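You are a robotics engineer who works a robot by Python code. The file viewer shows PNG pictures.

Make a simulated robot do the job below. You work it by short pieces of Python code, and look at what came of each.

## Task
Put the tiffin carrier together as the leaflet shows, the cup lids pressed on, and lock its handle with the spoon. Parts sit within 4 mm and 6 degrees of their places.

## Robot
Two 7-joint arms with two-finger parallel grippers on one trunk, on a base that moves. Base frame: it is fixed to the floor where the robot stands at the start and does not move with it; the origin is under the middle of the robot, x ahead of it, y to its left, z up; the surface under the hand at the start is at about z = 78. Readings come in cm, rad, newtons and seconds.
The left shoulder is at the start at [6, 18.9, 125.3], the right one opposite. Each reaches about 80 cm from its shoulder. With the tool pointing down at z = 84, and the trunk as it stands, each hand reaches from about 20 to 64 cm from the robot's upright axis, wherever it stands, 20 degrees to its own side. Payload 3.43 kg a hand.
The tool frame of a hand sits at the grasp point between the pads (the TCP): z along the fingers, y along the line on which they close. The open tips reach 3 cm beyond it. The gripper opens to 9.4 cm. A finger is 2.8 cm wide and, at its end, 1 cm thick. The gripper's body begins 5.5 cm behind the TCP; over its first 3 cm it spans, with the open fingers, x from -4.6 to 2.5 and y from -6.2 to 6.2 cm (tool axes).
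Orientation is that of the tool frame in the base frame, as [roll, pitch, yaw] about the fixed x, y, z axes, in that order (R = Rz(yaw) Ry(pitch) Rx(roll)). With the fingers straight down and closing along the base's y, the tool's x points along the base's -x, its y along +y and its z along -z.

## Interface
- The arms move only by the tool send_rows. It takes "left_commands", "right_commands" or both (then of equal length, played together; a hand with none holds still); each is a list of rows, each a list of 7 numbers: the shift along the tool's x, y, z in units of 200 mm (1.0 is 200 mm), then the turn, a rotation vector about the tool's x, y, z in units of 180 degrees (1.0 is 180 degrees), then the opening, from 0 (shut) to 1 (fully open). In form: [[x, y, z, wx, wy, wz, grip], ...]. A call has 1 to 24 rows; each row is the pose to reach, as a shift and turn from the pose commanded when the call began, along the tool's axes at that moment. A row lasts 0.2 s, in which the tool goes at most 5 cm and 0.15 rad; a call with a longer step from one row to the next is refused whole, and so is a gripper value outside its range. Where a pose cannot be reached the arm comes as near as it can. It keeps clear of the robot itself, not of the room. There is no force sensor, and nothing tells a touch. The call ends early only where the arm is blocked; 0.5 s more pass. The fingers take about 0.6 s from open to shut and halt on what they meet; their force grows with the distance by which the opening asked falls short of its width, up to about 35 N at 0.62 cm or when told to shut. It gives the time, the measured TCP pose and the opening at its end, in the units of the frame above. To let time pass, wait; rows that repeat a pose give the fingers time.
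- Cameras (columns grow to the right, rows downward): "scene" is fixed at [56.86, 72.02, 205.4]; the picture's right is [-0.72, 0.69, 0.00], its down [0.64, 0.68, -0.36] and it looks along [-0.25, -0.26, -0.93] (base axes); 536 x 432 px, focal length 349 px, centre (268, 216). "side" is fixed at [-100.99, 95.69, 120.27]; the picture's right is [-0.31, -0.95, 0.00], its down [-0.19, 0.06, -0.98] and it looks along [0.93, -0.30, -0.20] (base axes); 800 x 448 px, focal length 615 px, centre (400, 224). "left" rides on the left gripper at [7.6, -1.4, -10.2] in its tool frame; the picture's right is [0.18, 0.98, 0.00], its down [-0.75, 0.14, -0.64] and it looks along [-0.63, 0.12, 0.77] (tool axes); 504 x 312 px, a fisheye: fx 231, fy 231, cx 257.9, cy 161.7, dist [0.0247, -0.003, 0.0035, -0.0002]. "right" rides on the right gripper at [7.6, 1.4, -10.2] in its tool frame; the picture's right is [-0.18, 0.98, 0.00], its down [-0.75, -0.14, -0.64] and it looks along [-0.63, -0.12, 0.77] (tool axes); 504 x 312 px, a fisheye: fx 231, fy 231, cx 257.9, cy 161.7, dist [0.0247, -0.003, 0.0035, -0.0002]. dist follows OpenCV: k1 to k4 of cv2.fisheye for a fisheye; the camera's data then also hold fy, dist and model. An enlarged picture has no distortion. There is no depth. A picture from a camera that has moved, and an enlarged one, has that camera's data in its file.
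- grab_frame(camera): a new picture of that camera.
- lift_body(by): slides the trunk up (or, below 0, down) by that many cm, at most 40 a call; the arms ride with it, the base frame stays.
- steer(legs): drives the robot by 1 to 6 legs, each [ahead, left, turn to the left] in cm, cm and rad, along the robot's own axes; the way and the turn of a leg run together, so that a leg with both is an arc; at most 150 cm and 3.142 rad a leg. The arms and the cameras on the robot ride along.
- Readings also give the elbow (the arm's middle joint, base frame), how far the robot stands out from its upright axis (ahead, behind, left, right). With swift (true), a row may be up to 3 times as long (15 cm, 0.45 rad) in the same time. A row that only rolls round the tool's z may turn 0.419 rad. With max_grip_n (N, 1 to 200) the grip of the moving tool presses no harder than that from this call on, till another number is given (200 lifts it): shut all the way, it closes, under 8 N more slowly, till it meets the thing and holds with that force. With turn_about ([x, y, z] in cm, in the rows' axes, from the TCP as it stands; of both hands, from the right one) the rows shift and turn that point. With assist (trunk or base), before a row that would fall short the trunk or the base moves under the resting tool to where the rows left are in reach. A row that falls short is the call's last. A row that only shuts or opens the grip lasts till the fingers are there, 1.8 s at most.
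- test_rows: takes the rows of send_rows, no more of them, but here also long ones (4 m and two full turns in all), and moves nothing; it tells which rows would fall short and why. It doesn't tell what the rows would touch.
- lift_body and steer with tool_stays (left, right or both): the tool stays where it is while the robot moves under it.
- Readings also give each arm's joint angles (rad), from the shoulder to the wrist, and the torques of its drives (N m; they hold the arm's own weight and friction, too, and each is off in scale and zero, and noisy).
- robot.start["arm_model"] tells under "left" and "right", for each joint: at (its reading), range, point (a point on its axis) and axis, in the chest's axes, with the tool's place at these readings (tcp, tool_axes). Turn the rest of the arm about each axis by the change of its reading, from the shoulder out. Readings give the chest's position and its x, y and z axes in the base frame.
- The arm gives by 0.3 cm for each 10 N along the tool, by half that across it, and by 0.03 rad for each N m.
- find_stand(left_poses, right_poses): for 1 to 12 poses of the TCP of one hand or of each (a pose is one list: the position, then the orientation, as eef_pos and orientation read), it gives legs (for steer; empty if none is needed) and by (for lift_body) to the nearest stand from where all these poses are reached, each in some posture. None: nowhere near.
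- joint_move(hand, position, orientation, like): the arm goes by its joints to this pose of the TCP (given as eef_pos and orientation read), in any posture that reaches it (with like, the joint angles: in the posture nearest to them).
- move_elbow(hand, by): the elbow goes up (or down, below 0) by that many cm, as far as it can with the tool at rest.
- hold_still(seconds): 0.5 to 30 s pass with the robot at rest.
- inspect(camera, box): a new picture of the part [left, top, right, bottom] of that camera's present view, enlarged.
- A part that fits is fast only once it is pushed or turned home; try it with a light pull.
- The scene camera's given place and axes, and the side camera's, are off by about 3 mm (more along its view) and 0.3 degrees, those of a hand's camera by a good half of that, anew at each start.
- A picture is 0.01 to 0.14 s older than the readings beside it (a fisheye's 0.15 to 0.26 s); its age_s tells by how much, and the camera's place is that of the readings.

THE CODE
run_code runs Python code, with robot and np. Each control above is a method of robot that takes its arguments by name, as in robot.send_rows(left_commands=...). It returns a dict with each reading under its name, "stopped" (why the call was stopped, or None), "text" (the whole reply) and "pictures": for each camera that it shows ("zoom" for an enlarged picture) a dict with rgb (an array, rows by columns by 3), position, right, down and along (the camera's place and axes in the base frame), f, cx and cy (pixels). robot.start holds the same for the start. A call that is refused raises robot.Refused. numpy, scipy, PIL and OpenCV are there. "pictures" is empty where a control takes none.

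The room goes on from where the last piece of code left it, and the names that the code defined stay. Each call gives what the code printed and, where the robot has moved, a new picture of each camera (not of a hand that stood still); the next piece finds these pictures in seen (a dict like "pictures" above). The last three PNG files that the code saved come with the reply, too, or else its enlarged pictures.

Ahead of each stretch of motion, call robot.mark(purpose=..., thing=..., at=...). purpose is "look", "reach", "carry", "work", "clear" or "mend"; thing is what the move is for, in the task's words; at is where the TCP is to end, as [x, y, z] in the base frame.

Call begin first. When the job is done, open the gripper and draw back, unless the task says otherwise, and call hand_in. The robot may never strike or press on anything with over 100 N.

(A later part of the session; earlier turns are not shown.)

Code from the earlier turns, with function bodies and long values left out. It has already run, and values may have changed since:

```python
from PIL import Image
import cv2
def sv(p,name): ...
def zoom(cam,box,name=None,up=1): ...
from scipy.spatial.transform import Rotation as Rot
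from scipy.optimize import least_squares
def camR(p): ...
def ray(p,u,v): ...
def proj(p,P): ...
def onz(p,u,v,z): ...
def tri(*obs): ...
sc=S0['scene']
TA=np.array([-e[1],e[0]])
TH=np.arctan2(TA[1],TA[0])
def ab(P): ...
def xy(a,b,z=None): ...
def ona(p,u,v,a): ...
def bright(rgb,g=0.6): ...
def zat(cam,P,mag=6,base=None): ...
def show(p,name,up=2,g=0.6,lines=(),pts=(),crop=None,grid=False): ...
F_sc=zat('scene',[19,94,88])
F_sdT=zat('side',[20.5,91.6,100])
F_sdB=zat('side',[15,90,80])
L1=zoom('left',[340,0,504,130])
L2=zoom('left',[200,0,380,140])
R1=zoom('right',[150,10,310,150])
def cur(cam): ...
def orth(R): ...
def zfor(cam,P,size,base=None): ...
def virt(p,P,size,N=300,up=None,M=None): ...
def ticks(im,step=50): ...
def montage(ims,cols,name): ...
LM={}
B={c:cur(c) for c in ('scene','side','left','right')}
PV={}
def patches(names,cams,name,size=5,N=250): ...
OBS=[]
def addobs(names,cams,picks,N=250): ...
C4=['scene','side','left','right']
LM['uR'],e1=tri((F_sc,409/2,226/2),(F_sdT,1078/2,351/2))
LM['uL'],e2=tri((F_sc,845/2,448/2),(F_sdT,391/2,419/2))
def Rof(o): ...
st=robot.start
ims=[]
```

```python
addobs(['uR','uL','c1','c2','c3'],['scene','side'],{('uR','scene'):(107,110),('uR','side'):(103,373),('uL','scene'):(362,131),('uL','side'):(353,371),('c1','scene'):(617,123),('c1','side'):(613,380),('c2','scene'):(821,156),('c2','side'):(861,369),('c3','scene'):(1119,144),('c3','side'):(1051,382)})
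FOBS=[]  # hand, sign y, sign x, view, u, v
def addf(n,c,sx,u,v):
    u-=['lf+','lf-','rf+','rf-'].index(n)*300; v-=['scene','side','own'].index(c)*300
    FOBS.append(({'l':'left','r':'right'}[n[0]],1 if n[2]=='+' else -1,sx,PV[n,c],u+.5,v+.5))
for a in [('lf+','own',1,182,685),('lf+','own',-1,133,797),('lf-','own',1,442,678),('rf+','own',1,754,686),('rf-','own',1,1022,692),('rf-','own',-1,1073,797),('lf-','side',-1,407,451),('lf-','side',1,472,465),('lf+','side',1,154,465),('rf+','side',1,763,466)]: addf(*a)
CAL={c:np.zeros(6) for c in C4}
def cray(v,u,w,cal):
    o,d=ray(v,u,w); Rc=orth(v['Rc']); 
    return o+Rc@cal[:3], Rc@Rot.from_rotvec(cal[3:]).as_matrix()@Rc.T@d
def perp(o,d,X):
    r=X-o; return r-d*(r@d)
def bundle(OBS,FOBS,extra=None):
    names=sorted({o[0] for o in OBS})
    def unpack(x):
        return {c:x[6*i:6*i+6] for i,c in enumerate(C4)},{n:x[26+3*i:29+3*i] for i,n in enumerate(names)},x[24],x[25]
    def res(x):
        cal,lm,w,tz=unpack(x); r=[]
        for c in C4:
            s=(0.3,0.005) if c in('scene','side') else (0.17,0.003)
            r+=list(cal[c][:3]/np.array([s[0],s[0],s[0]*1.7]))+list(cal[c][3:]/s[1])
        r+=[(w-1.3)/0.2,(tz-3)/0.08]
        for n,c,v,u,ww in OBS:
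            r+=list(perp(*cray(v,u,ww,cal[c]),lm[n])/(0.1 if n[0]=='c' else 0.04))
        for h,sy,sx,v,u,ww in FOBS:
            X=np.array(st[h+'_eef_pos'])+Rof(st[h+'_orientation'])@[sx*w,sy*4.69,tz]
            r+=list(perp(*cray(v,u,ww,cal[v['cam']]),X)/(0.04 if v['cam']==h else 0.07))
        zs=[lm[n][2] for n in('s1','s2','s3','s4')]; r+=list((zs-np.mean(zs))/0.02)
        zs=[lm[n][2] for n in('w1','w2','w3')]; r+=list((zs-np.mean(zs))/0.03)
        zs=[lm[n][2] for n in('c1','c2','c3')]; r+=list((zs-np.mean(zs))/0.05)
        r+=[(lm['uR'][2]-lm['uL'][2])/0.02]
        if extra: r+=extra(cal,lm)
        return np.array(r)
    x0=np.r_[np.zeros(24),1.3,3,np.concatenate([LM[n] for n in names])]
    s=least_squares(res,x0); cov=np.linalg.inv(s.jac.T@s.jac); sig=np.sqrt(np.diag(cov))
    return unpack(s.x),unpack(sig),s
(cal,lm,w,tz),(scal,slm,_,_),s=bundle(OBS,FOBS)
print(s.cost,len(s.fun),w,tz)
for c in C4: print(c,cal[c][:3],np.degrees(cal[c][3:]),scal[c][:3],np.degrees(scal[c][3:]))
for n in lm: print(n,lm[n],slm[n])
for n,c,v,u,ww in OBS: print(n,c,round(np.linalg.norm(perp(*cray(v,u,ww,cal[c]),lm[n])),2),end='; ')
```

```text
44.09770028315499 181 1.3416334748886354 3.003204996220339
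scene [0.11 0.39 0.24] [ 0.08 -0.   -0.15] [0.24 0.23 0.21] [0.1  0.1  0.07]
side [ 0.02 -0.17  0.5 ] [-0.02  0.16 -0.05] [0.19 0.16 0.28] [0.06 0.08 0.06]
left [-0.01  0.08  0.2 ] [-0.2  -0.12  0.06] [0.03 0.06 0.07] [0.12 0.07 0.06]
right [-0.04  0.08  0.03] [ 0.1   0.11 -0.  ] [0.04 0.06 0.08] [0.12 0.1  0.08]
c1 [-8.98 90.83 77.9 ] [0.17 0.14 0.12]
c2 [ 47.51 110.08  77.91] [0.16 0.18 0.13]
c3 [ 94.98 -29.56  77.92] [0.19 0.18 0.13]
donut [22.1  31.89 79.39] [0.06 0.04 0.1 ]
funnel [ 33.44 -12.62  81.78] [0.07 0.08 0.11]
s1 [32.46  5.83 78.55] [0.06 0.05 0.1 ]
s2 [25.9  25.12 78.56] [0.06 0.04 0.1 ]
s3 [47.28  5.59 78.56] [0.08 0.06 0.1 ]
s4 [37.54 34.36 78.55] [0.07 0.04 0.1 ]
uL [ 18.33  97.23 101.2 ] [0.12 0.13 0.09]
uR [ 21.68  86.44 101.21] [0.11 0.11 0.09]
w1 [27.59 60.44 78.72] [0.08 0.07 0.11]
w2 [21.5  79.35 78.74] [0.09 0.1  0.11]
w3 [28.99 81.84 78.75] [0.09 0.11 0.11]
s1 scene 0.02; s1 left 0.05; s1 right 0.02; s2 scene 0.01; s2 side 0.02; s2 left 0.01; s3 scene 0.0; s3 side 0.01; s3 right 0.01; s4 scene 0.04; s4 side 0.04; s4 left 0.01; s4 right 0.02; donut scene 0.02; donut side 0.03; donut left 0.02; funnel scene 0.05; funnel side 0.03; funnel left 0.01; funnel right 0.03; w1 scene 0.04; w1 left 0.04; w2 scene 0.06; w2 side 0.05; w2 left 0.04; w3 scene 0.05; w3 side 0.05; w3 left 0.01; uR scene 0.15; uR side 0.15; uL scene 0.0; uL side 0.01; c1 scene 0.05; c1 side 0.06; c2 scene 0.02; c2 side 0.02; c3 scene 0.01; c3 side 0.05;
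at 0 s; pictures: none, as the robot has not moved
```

```python
OBS=[o for o in OBS if not(o[0]=='uR' and o[1]=='scene')]
(cal,lm,w,tz),(scal,slm,_,_),s=bundle(OBS,FOBS); CAL=cal
print(s.cost,lm['uR'],lm['uL'],lm['c1'])
def fix(p,cam):
    q=dict(p); Rc=orth(camR(p)); c=CAL[cam]; R=Rc@Rot.from_rotvec(c[3:]).as_matrix()
    q['position']=np.array(p['position'])+Rc@c[:3]; q['right'],q['down'],q['along']=R.T; q['cam']=cam; q['Rc']=R; q['nom']=(np.array(p['position']),Rc); return q
def look(cam,P,size,N=600,M=None,up=None,base=None):
    b=base or cur(cam)
    z=fix(zfor(cam,P,size*max(1,(M or N)/N),b),cam); v=virt(z,P,size,N,up=up,M=M); v['nom']=z['nom']; v['cal']=CAL[cam].copy(); return v
def draw(v,lines=(),pts=(),g=0.6,tk=0,label=None):
    im=show(v,None,1,g,lines,pts).copy()
    if tk: ticks(im,tk)
    if label: cv2.putText(im,label,(3,14),0,0.5,(255,0,0),1)
    return im
UZ=[0,0,1]
V={}
V['uRs']=look('scene',lm['uR']-[0,0,1],4,500);V['uLs']=look('scene',lm['uL']-[0,0,1],4,500)
V['uRd']=look('side',lm['uR']-[0,0,1.5],4,500,up=UZ);V['uLd']=look('side',lm['uL']-[0,0,1.5],4,500,up=UZ)
montage([draw(V[k],tk=100,pts=[lm['uR'],lm['uL']]) for k in('uRs','uLs','uRd','uLd')],2,'a.png')
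G0=np.array([30.85,44.73,82]);
for c in('scene','left','side'): V['g'+c]=look(c,G0,15,700,up=UZ if c=='side' else None)
montage([draw(V['g'+c],tk=100) for c in('scene','left','side')],2,'b.png')
```

```text
23.629154400935615 [ 21.94  86.66 101.15] [ 18.23  97.28 101.15] [-9.08 90.89 77.83]
at 0 s; pictures: a.png, b.png
```

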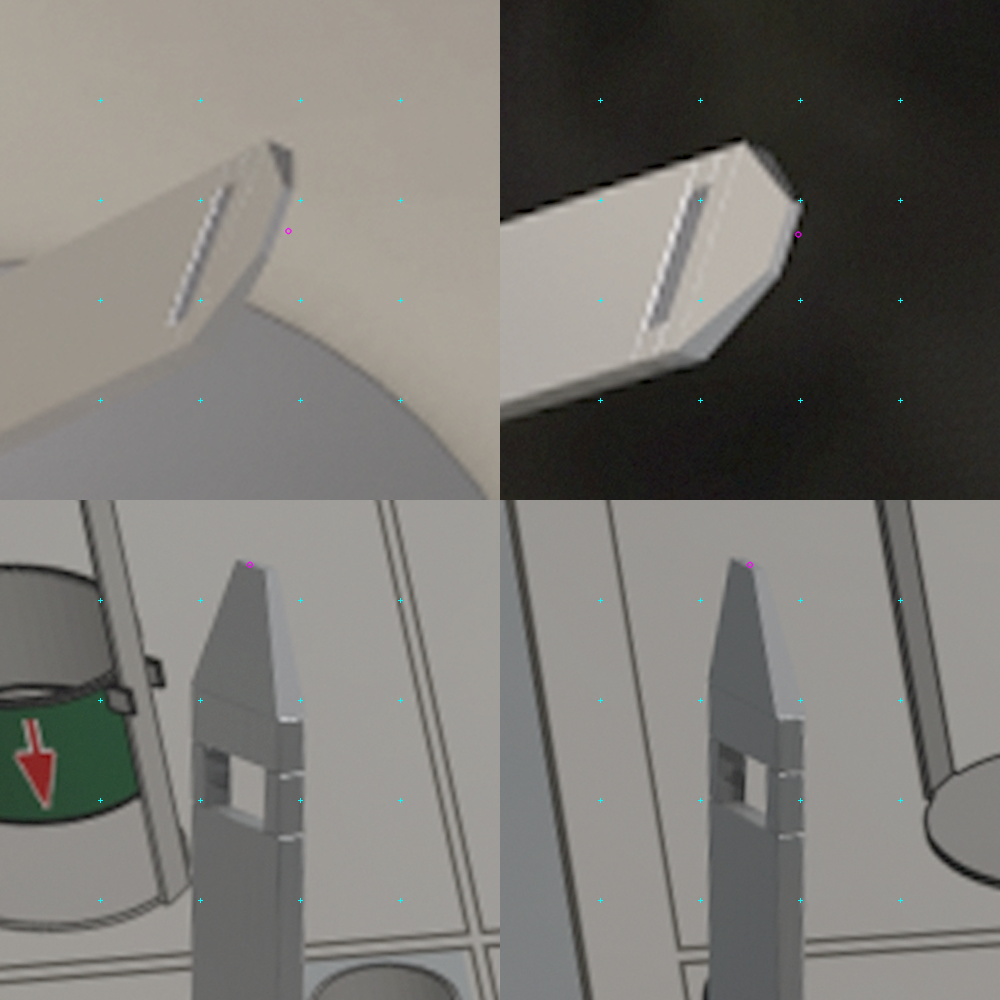

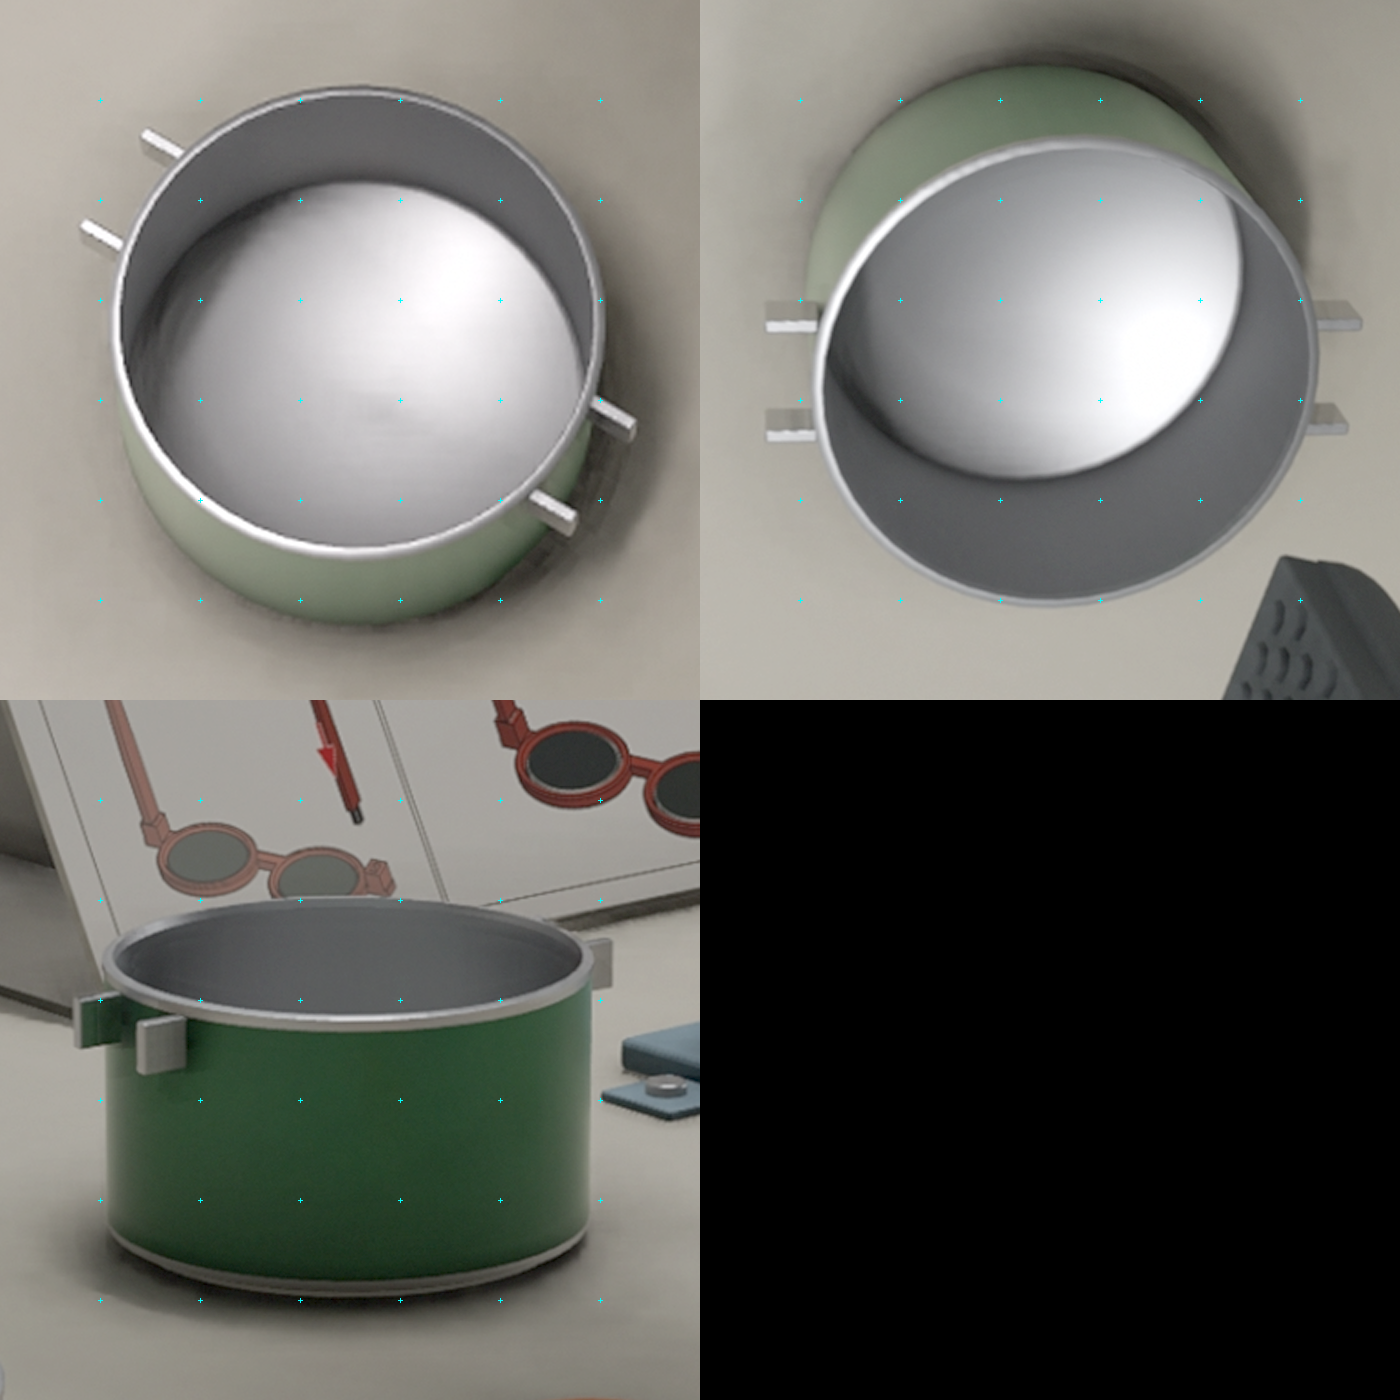

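```python
def Rz(a): return Rot.from_euler('z',a).as_matrix()
def circ(c,r,n=73,R=np.eye(3),a0=0,a1=2*np.pi):
    t=np.linspace(a0,a1,n); return np.array(c,float)+(np.stack([r*np.cos(t),r*np.sin(t),0*t],1))@R.T
def rp(v,u,w,X): return perp(*ray(v,u+.5,w+.5),np.array(X,float))
def rc(v,u,w,curve):
    """signed distance (cm) of a pixel from a projected curve"""
    q=proj(v,curve); p=np.array([u+.5,w+.5]); a=q[:-1]; d=q[1:]-a
    t=np.clip(((p-a)*d).sum(1)/np.maximum((d*d).sum(1),1e-12),0,1); e=p-a-t[:,None]*d; n=np.hypot(*e.T); k=n.argmin()
    sg=np.sign(d[k,0]*e[k,1]-d[k,1]*e[k,0])
    return sg*n[k]*np.linalg.norm(curve[k]-v['position'])/v['f']
def fit(fun,p0,free=None,verbose=True,loss='linear'):
    keys=list(free or p0)
    def mk(x): p=dict(p0); p.update(zip(keys,x)); return p
    s=least_squares(lambda x:np.concatenate([np.atleast_1d(r) for r in fun(mk(x))]),[p0[k] for k in keys],loss=loss,f_scale=0.03)
    p={k:float(v) for k,v in mk(s.x).items()}
    if verbose: print({k:round(v,3) for k,v in p.items()},'rms',round(float(np.sqrt(np.mean(s.fun**2))),3),'max',round(float(np.abs(s.fun).max()),3))
    return p
Fs=fix(F_sc,'scene'); FdB=fix(F_sdB,'side')
def FP(p,l,wd,z): # l along the uprights' line (to the left), wd away from the robot
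    return np.array([p['x'],p['y'],0])+Rz(p['h'])@[wd,l,0]+[0,0,z]
def ffun(p):
    si,so,hw=p['si'],p['si']+p['t'],p['hw']; r=[]
    P=lambda *a:FP(p,*a)
    r+=[rp(V['uRs'],268,142,P(-so,-hw,p['zs'])),rp(V['uRs'],190,340,P(-so,hw,p['zs'])),rp(V['uRs'],222,185,P(-so,-p['hh'],p['z0'])),rp(V['uRs'],168,322,P(-so,p['hh'],p['z0']))]
    r+=[rp(V['uLs'],244,141,P(si,-hw,p['zs'])),rp(V['uLs'],208,358,P(so,hw,p['zs']))]
    v=V['uRd']; r+=[rp(v,192,183,P(-si,hw,p['zs'])),rp(v,279,220,P(-si,-hw,p['zs'])),rp(v,303,217,P(-so,-hw,p['zs'])),rp(v,203,242,P(-si,p['hh'],p['z1'])),rp(v,267,265,P(-si,-p['hh'],p['z1'])),rp(v,203,303,P(-si,p['hh'],p['z0'])),rp(v,267,327,P(-si,-p['hh'],p['z0'])),rp(v,238,61,P(-si-p['ti'],p['tw'],p['zt'])),rp(v,266,69,P(-si-p['ti'],-p['tw'],p['zt']))]
    v=V['uLd']; r+=[rp(v,209,181,P(so,hw,p['zs'])),rp(v,278,218,P(so,-hw,p['zs'])),rp(v,305,216,P(si,-hw,p['zs'])),rp(v,217,237,P(so,p['hh'],p['z1'])),rp(v,267,260,P(so,-p['hh'],p['z1'])),rp(v,217,300,P(so,p['hh'],p['z0'])),rp(v,267,324,P(so,-p['hh'],p['z0'])),rp(v,231,58,P(so-p['to'],p['tw'],p['zt'])),rp(v,253,67,P(so-p['to'],-p['tw'],p['zt']))]
    C=circ(P(0,0,p['zd']),p['rd'])
    r+=[rc(Fs,u/2-.5,w/2-.5,C) for u,w in [(517,470),(505,395),(470,335),(420,285),(310,252),(250,265),(200,298)]]
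    r+=[rc(FdB,u/2-.5,w/2-.5,C) for u,w in [(400,415),(500,381),(600,367),(700,362),(800,367),(880,381),(400,573),(500,587),(560,588)]]
    C=circ(P(0,0,p['zb']),p['rd'])
    r+=[rc(Fs,u/2-.5,w/2-.5,C) for u,w in [(150,425),(165,505),(215,578),(290,620),(360,629),(430,612)]]
    r+=[rc(FdB,u/2-.5,w/2-.5,C) for u,w in [(400,587),(500,600),(560,602)]]
    r+=[rp(FdB,314/2-.5,570/2-.5,P(so,-hw,p['zb'])),rp(Fs,143/2-.5,373/2-.5,P(-so,hw,p['zb']))]
    return r
FR=fit(ffun,dict(x=20.1,y=92,h=TH,si=5.5,t=0.25,hw=0.9,zs=100,z0=99,z1=99.5,hh=0.6,zt=101.15,tw=0.3,ti=0.1,to=0.1,zd=78.1,zb=77.9,rd=5.4))
print(np.degrees(FR['h']))
def flines(p):
    L=[circ(FP(p,0,0,p['zd']),p['rd'])]; hw=p['hw']
    for s in(-1,1):
        for l,lt in((p['si'],p['si']+p['ti']),(p['si']+p['t'],p['si']+p['t']-p['to'])):
            L.append(np.array([FP(p,s*l,-hw,p['zb']),FP(p,s*l,-hw,p['zs']),FP(p,s*lt,-p['tw'],p['zt']),FP(p,s*lt,p['tw'],p['zt']),FP(p,s*l,hw,p['zs']),FP(p,s*l,hw,p['zb'])]))
            L.append(np.array([FP(p,s*l,a*p['hh'],p[z]) for a,z in((-1,'z0'),(1,'z0'),(1,'z1'),(-1,'z1'),(-1,'z0'))]))
    return L
montage([draw(V[k],flines(FR)) for k in('uRs','uLs','uRd','uLd')],2,'a.png')
show(Fs,'b.png',lines=flines(FR));show(FdB,'c.png',lines=flines(FR));
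```

```text
{'x': 20.147, 'y': 91.905, 'h': 0.324, 'si': 5.419, 't': 0.294, 'hw': 0.865, 'zs': 100.043, 'z0': 99.128, 'z1': 99.632, 'hh': 0.627, 'zt': 101.145, 'tw': 0.28, 'ti': 0.136, 'to': -0.024, 'zd': 78.206, 'zb': 77.951, 'rd': 5.387} rms 0.031 max 0.117
18.561303480973308
at 0 s; pictures: a.png, b.png, c.png
```

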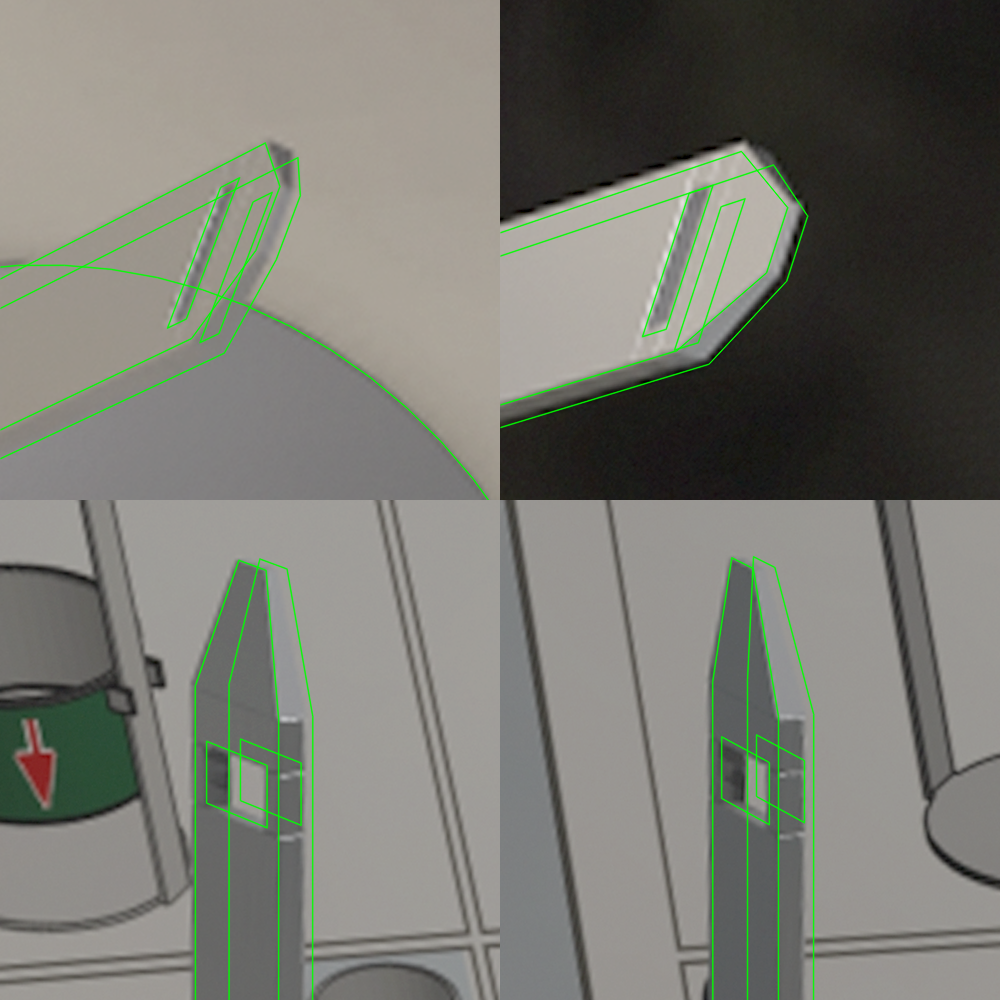

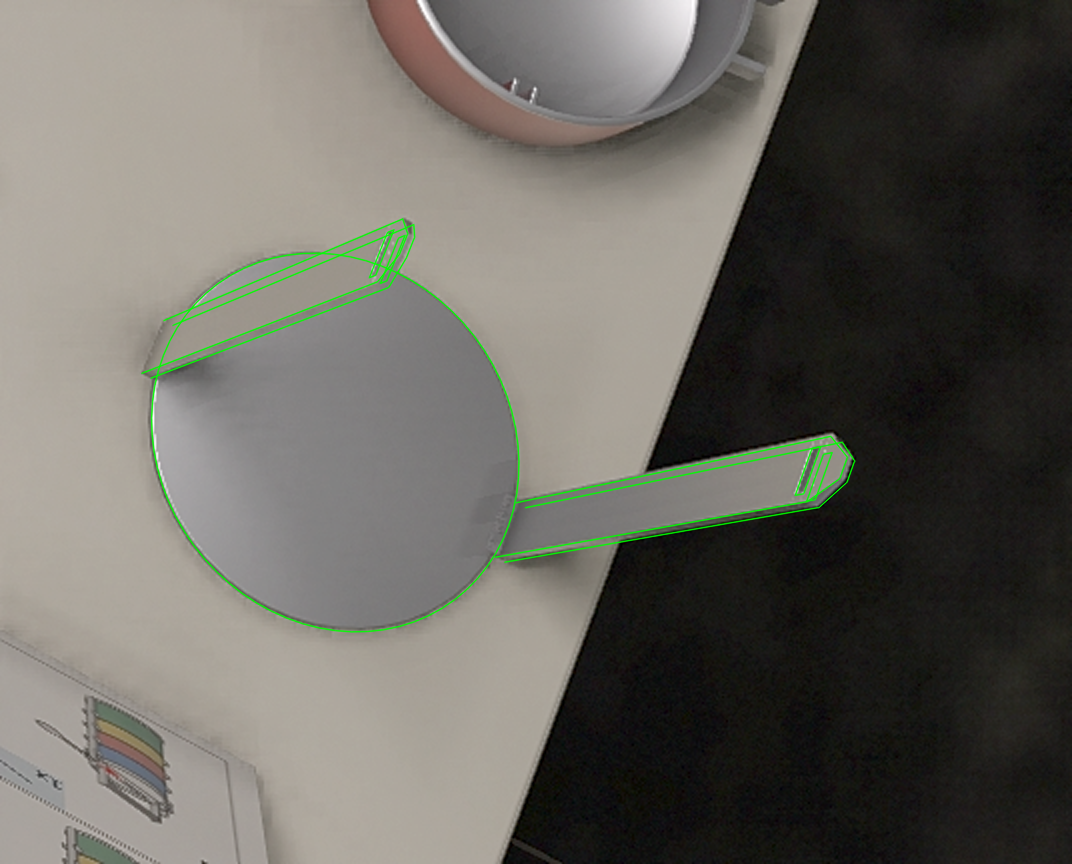

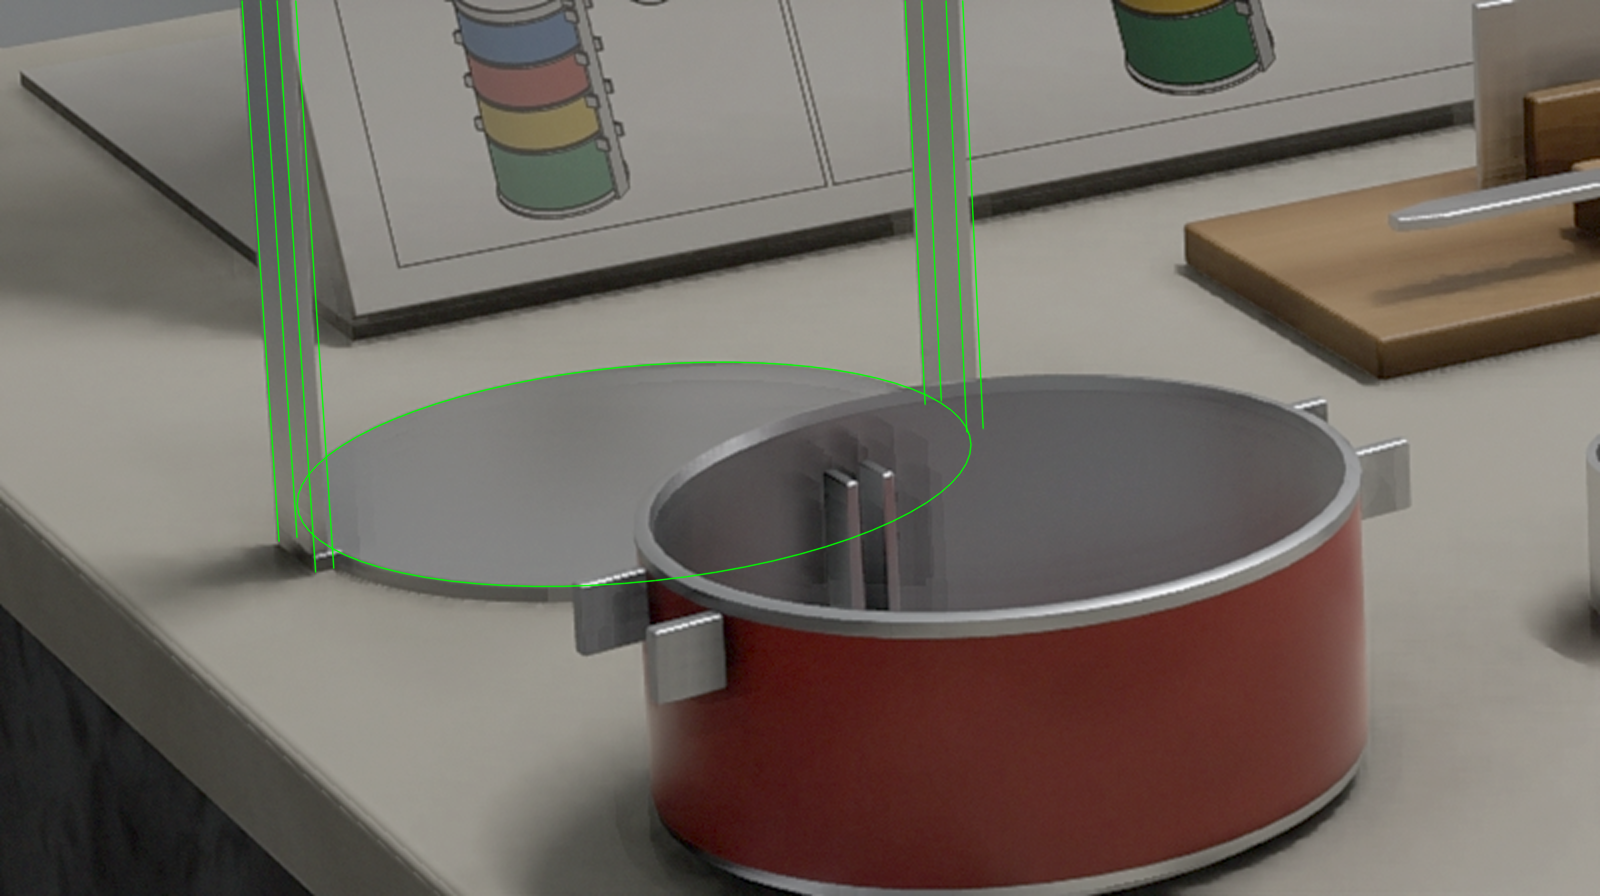

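```python
FR.update(si=5.46,t=0.24,hw=0.89,ti=0.1,to=0.06)
ZT=77.95
def TP(p,l,wd,z): # l along the ears' line, wd across
    return np.array([p['x'],p['y'],0])+Rz(p['h'])@[wd,l,0]+[0,0,z]
def tlines(p):
    L=[circ(TP(p,0,0,p['zr']),p['ro']),circ(TP(p,0,0,p['zr']),p['ro']-0.22),circ(TP(p,0,0,p.get('zb',ZT)+0.25),p['ro']-0.04)]
    for s in(-1,1):
        for t in(-1,1):
            z=p['zr']-p['de']
            L.append(np.array([TP(p,s*5.1,t*p['we'],z),TP(p,s*p['le'],t*p['we'],z),TP(p,s*p['le'],t*p['we'],z-p.get('he',1.1))]))
    return L
def gfun(p):
    C=circ(TP(p,0,0,p['zr']-0.05),p['ro'],145); r=[]
    r+=[rc(V['gscene'],u,w,C) for u,w in[(111,320),(358,85),(606,320),(358,560)]]
    r+=[rc(V['gleft'],u-700,w,C) for u,w in[(813,385),(1085,134),(1318,350),(1050,607)]]
    r+=[rc(V['gside'],u,w-700,C) for u,w in[(103,965),(594,957),(350,896),(350,1024)]]
    z=p['zr']-p['de']; le,we=p['le'],p['we']
    r+=[rp(V['gscene'],u,w,TP(p,s*le,t*we,z)) for u,w,s,t in[(144,133,-1,-1),(83,224,-1,1),(633,423,1,-1),(574,518,1,1)]]
    r+=[rp(V['gleft'],u-700,w,TP(p,s*le,t*we,z)) for u,w,s,t in[(766,326,-1,-1),(766,435,-1,1),(1362,324,1,-1),(1349,428,1,1)]]
    r+=[rp(V['gside'],u,w-700,TP(p,s*le,t*we,z-dz)) for u,w,s,t,dz in[(77,999,1,1,0),(141,1022,1,-1,0),(610,939,-1,-1,0),(78,1047,1,1,p['he']),(142,1075,1,-1,p['he'])]]
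    r+=[rc(V['gside'],350,597,circ(TP(p,0,0,p['zb']),p['ro']-0.2,145))]
    return r
GR=fit(gfun,dict(x=31,y=44.8,h=TH,zr=84,ro=5.25,de=0.4,le=6.2,we=1.2,he=1.1,zb=78)); print(np.degrees(GR['h']))
montage([draw(V['g'+c],tlines(GR)) for c in('scene','left','side')],2,'a.png')
for n,P in dict(r=[6.1,87.4,81],b=[12.4,64.2,81]).items():
    for c in('scene','side'): V[n+c]=look(c,P,15,700,up=UZ if c=='side' else None)
montage([draw(V[n+c],tk=100) for n in 'rb' for c in('scene','side')],2,'b.png')
for n,P in dict(y=[77.2,-3,81],t=[43.6,-9.5,79]).items():
    for c in('scene','side'): V[n+c]=look(c,P,15,700,up=UZ if c=='side' else None)
montage([draw(V[n+c],tk=100) for n in 'yt' for c in('scene','side')],2,'c.png')
```

```text
{'x': 30.71, 'y': 44.818, 'h': 0.253, 'zr': 84.114, 'ro': 5.238, 'de': 0.281, 'le': 6.114, 'we': 1.204, 'he': 1.066, 'zb': 78.069} rms 0.02 max 0.062
14.46832172239252
at 0 s; pictures: a.png, b.png, c.png
```

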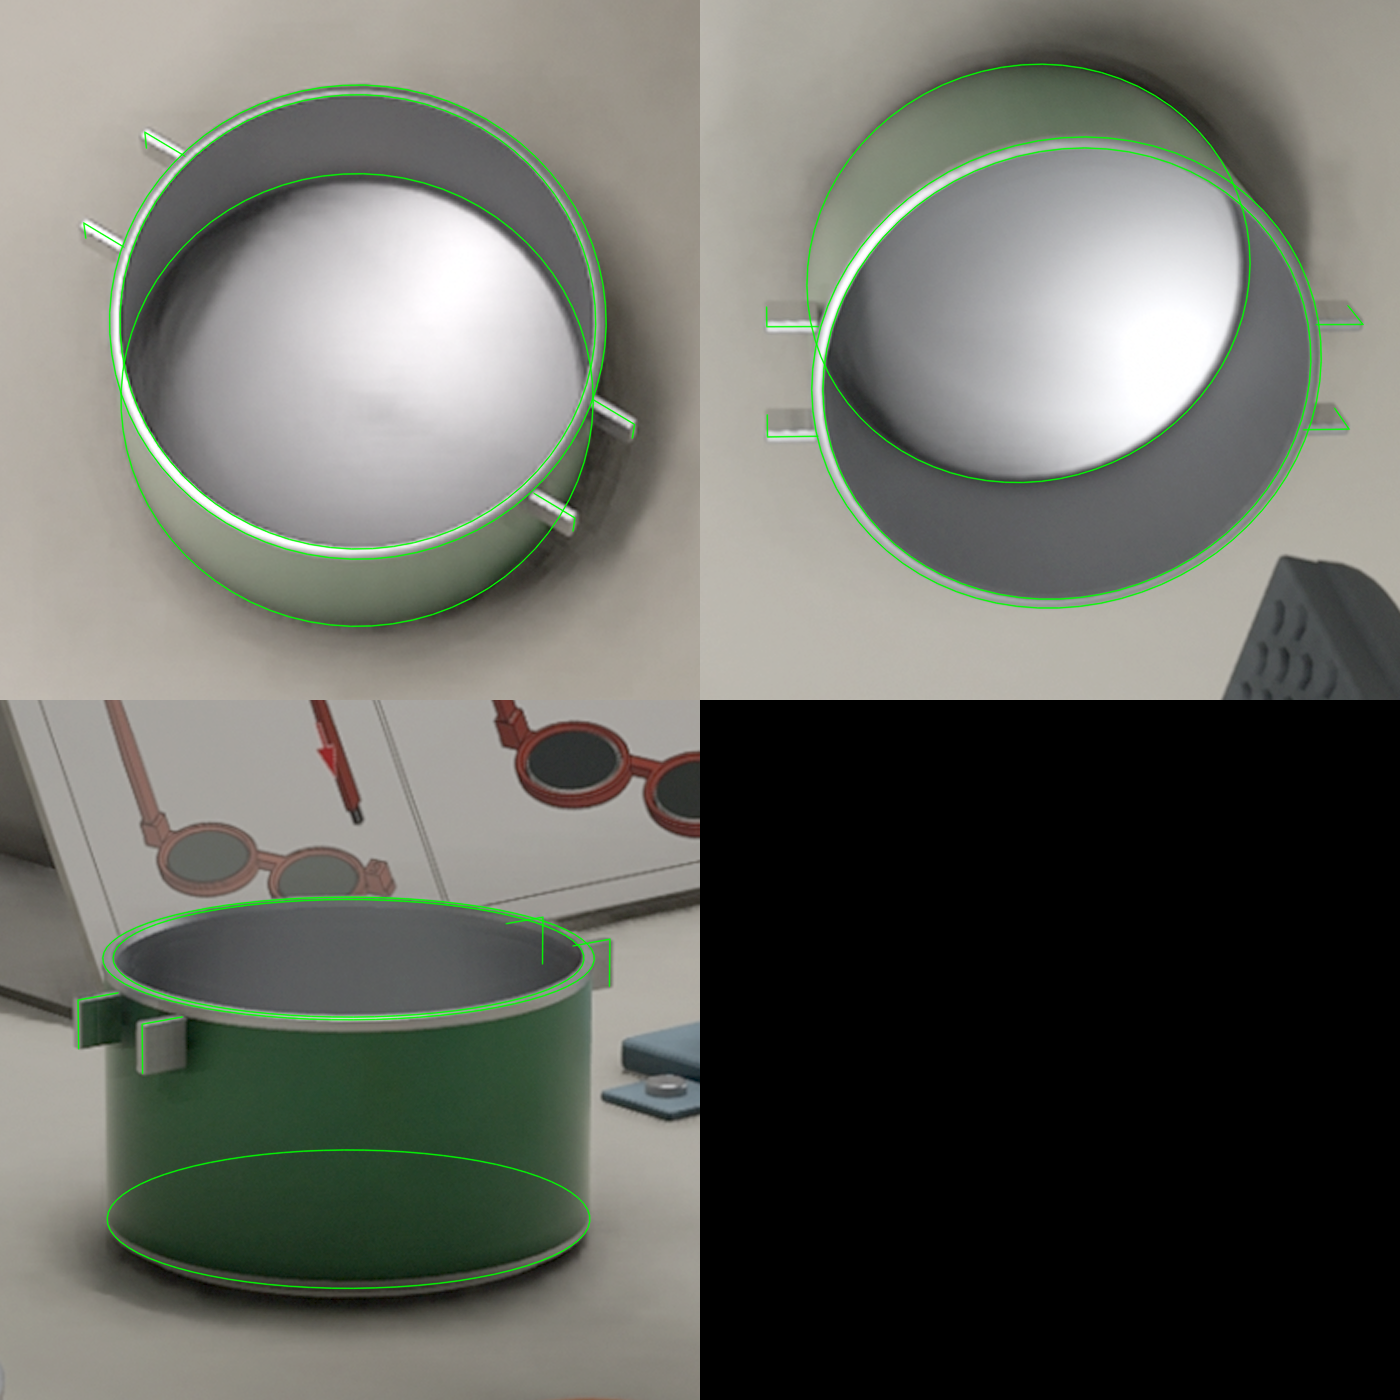

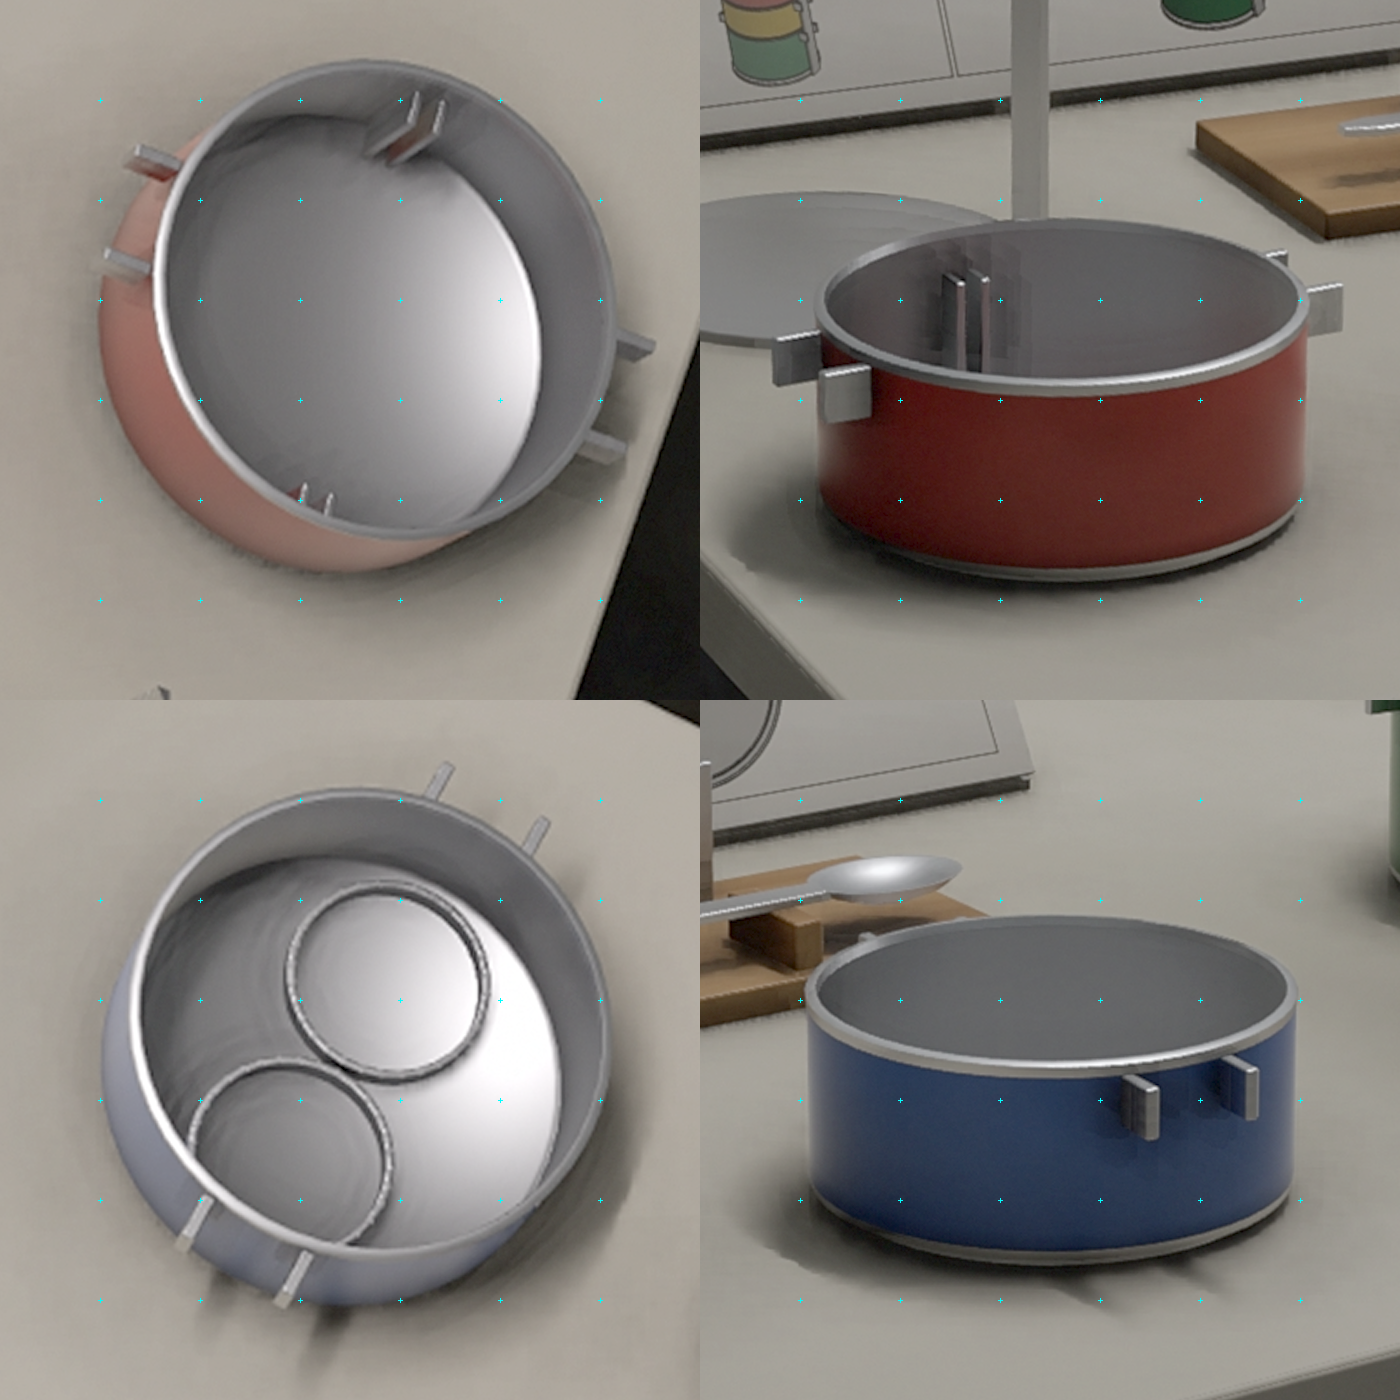

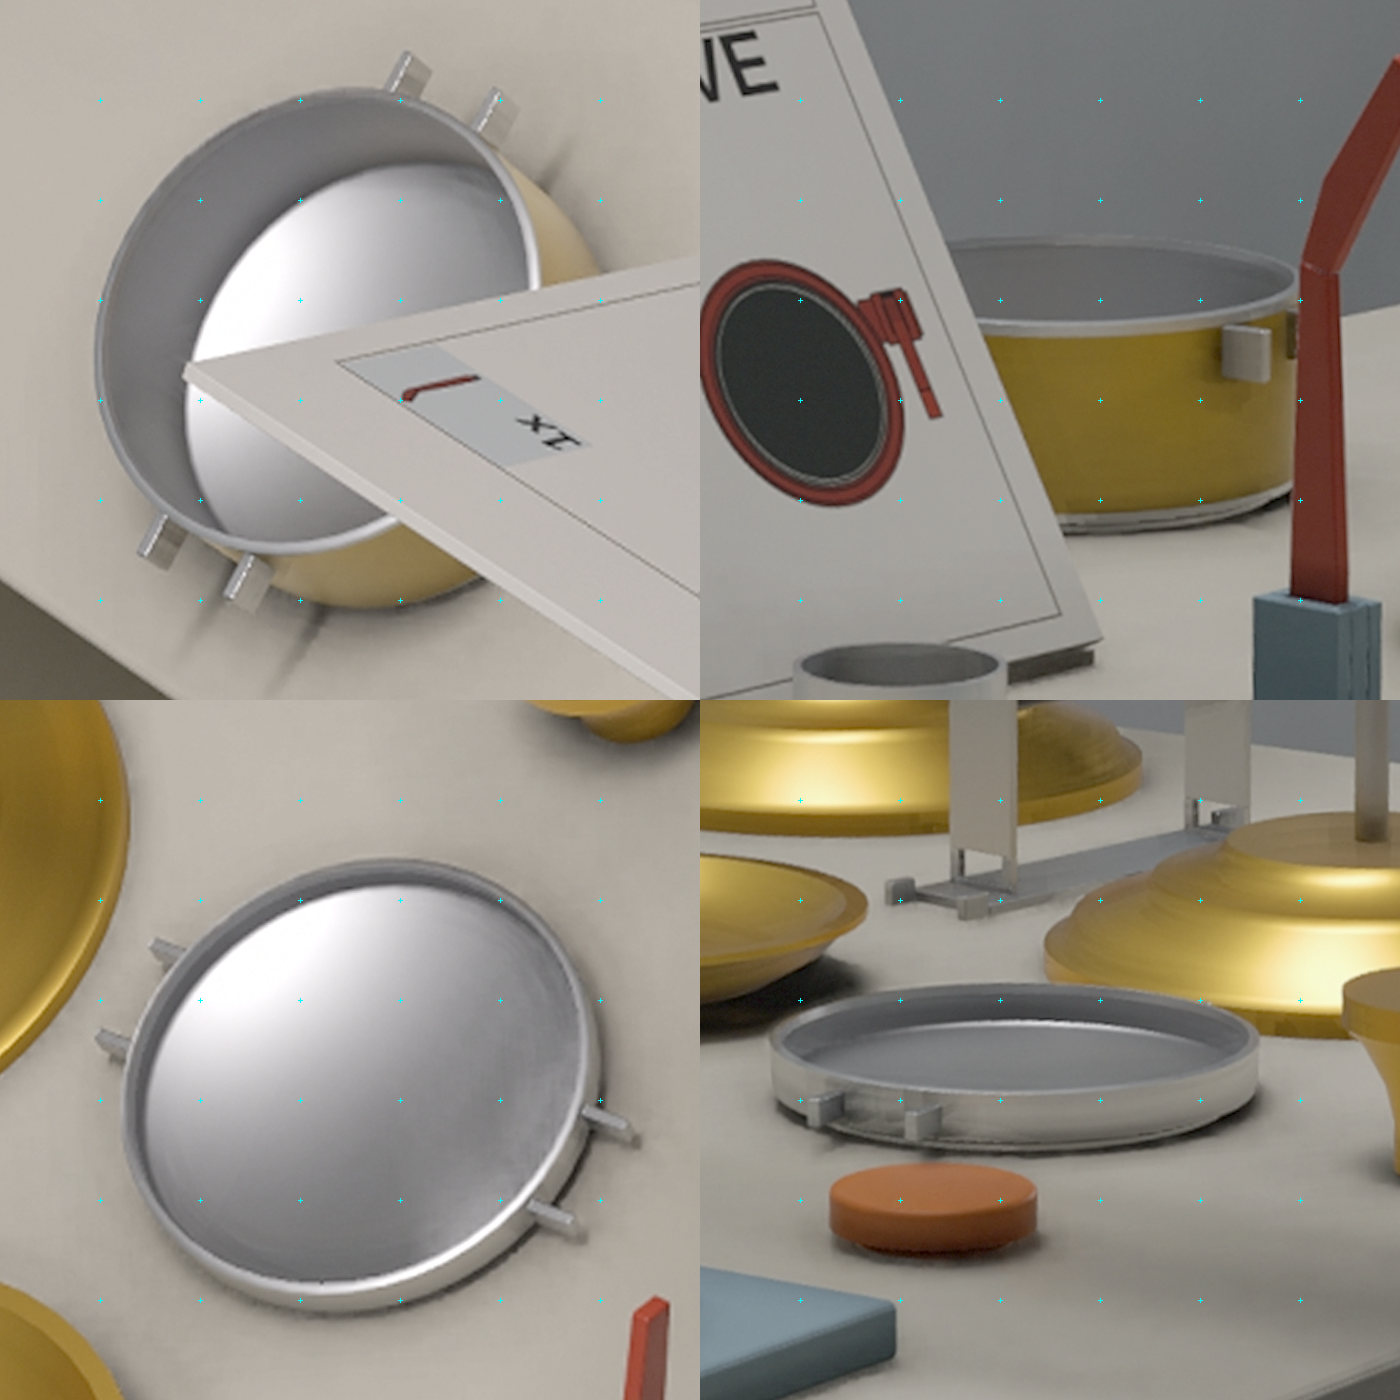

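```python
def tinfit(p0,rims,ears,free=('x','y','h','zr'),verbose=True):
    def f(p):
        C=circ(TP(p,0,0,p['zr']-0.05),p['ro'],145)
        return [rc(v,u,w,C) for v,u,w in rims]+[rp(v,u,w,TP(p,s*p['le'],t*p['we'],p['zr']-p['de'])) for v,u,w,s,t in ears]
    q=fit(f,p0,free,verbose); print('h deg',np.degrees(q['h']),'ab',ab([q['x'],q['y']])); return q
base=dict(GR); base['zb']=ZT
a,b=V['rscene'],V['rside']
RD=tinfit(dict(base,x=6,y=87.3,zr=82.3),[(a,153,280),(a,365,59),(a,617,320),(a,400,541),(b,112,305),(b,609,297),(b,360,218),(b,380,386)],[(a,136,149,-1,-1),(a,106,252,-1,1),(a,656,345,1,-1),(a,626,448,1,1),(b,76,340,1,1),(b,122,374,1,-1),(b,641,283,-1,-1),(b,585,252,-1,1)])
a,b=V['bscene'],V['bside']
BL=tinfit(dict(base,x=12.3,y=64.1,zr=82.3,h=TH+np.pi/2),[(a,129,310),(a,360,86),(a,609,330),(a,370,559),(b,105,292),(b,598,288),(b,350,215),(b,350,369)],[(a,450,63,1,1),(a,546,118,1,-1),(a,184,537,-1,1),(a,285,593,-1,-1),(b,453,387,1,-1),(b,552,368,1,1)])
a,b=V['yscene'],V['yside']
YL=tinfit(dict(base,x=77.2,y=-3,zr=82.3,h=TH+np.pi/2),[(a,95,350),(a,350,86),(a,541,270),(a,300,555),(b,400,235),(b,400,330)],[(a,408,52,1,1),(a,499,87,1,-1),(a,141,553,-1,1),(a,228,598,-1,-1),(b,566,332,1,-1)])
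a,b=V['tscene'],V['tside']; V['tright']=look('right',[43.6,-9.5,79],15,700); c=V['tright']
TL=tinfit(dict(base,x=43.6,y=-9.5,zr=79.2,de=0.4,he=0.5),[(a,122,410),(a,400,158),(a,592,350),(a,320,595),(b,70,338),(b,560,340),(b,310,281),(b,310,396)],[(a,151,243,-1,-1),(a,97,333,-1,1),(a,629,427,1,-1),(a,574,521,1,1),(b,113,401,1,1),(b,211,414,1,-1)],free=('x','y','h','zr','de','ro'))
montage([draw(V[n+c],tlines(p)) for n,p in (('r',RD),('b',BL),('y',YL)) for c in('scene','side')]+[draw(V['t'+c],tlines(TL)) for c in('scene','side','right')],3,'a.png')
H0=[61.3,-25,80.5]
for c in('scene','side','right'):
    try: V['h'+c]=look(c,H0,15,700,up=UZ if c=='side' else None)
    except Exception as ex: print(ex)
montage([draw(V['h'+c],tk=100) for c in('scene','side','right')],2,'b.png')
for c in('scene','side','left'): V['s'+c]=look(c,[26.2,70.5,80],22,1200,M=550,up=UZ if c=='side' else -np.r_[TA,0]*(-1))
montage([draw(V['s'+c],tk=100) for c in('scene','side','left')],1,'c.png')
```

```text
{'x': 5.212, 'y': 87.178, 'h': 0.397, 'zr': 82.482, 'ro': 5.238, 'de': 0.281, 'le': 6.114, 'we': 1.204, 'he': 1.066, 'zb': 77.95} rms 0.03 max 0.079
h deg 22.770102233254725 ab [12.32 -8.01]
{'x': 12.136, 'y': 64.211, 'h': 1.836, 'zr': 82.542, 'ro': 5.238, 'de': 0.281, 'le': 6.114, 'we': 1.204, 'he': 1.066, 'zb': 77.95} rms 1.105 max 2.42
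h deg 105.22234430019786 ab [ 11.66 -31.99]
{'x': 77.219, 'y': -2.994, 'h': 1.986, 'zr': 82.612, 'ro': 5.238, 'de': 0.281, 'le': 6.114, 'we': 1.204, 'he': 1.066, 'zb': 77.95} rms 0.94 max 1.794
h deg 113.79504446517443 ab [  52.27 -116.27]
{'x': 43.891, 'y': -8.77, 'h': 0.401, 'zr': 79.36, 'ro': 5.249, 'de': 0.34, 'le': 6.114, 'we': 1.204, 'he': 0.5, 'zb': 77.95} rms 0.026 max 0.063
h deg 22.963025677118825 ab [  18.82 -111.25]
at 0 s; pictures: b.png, c.png
```

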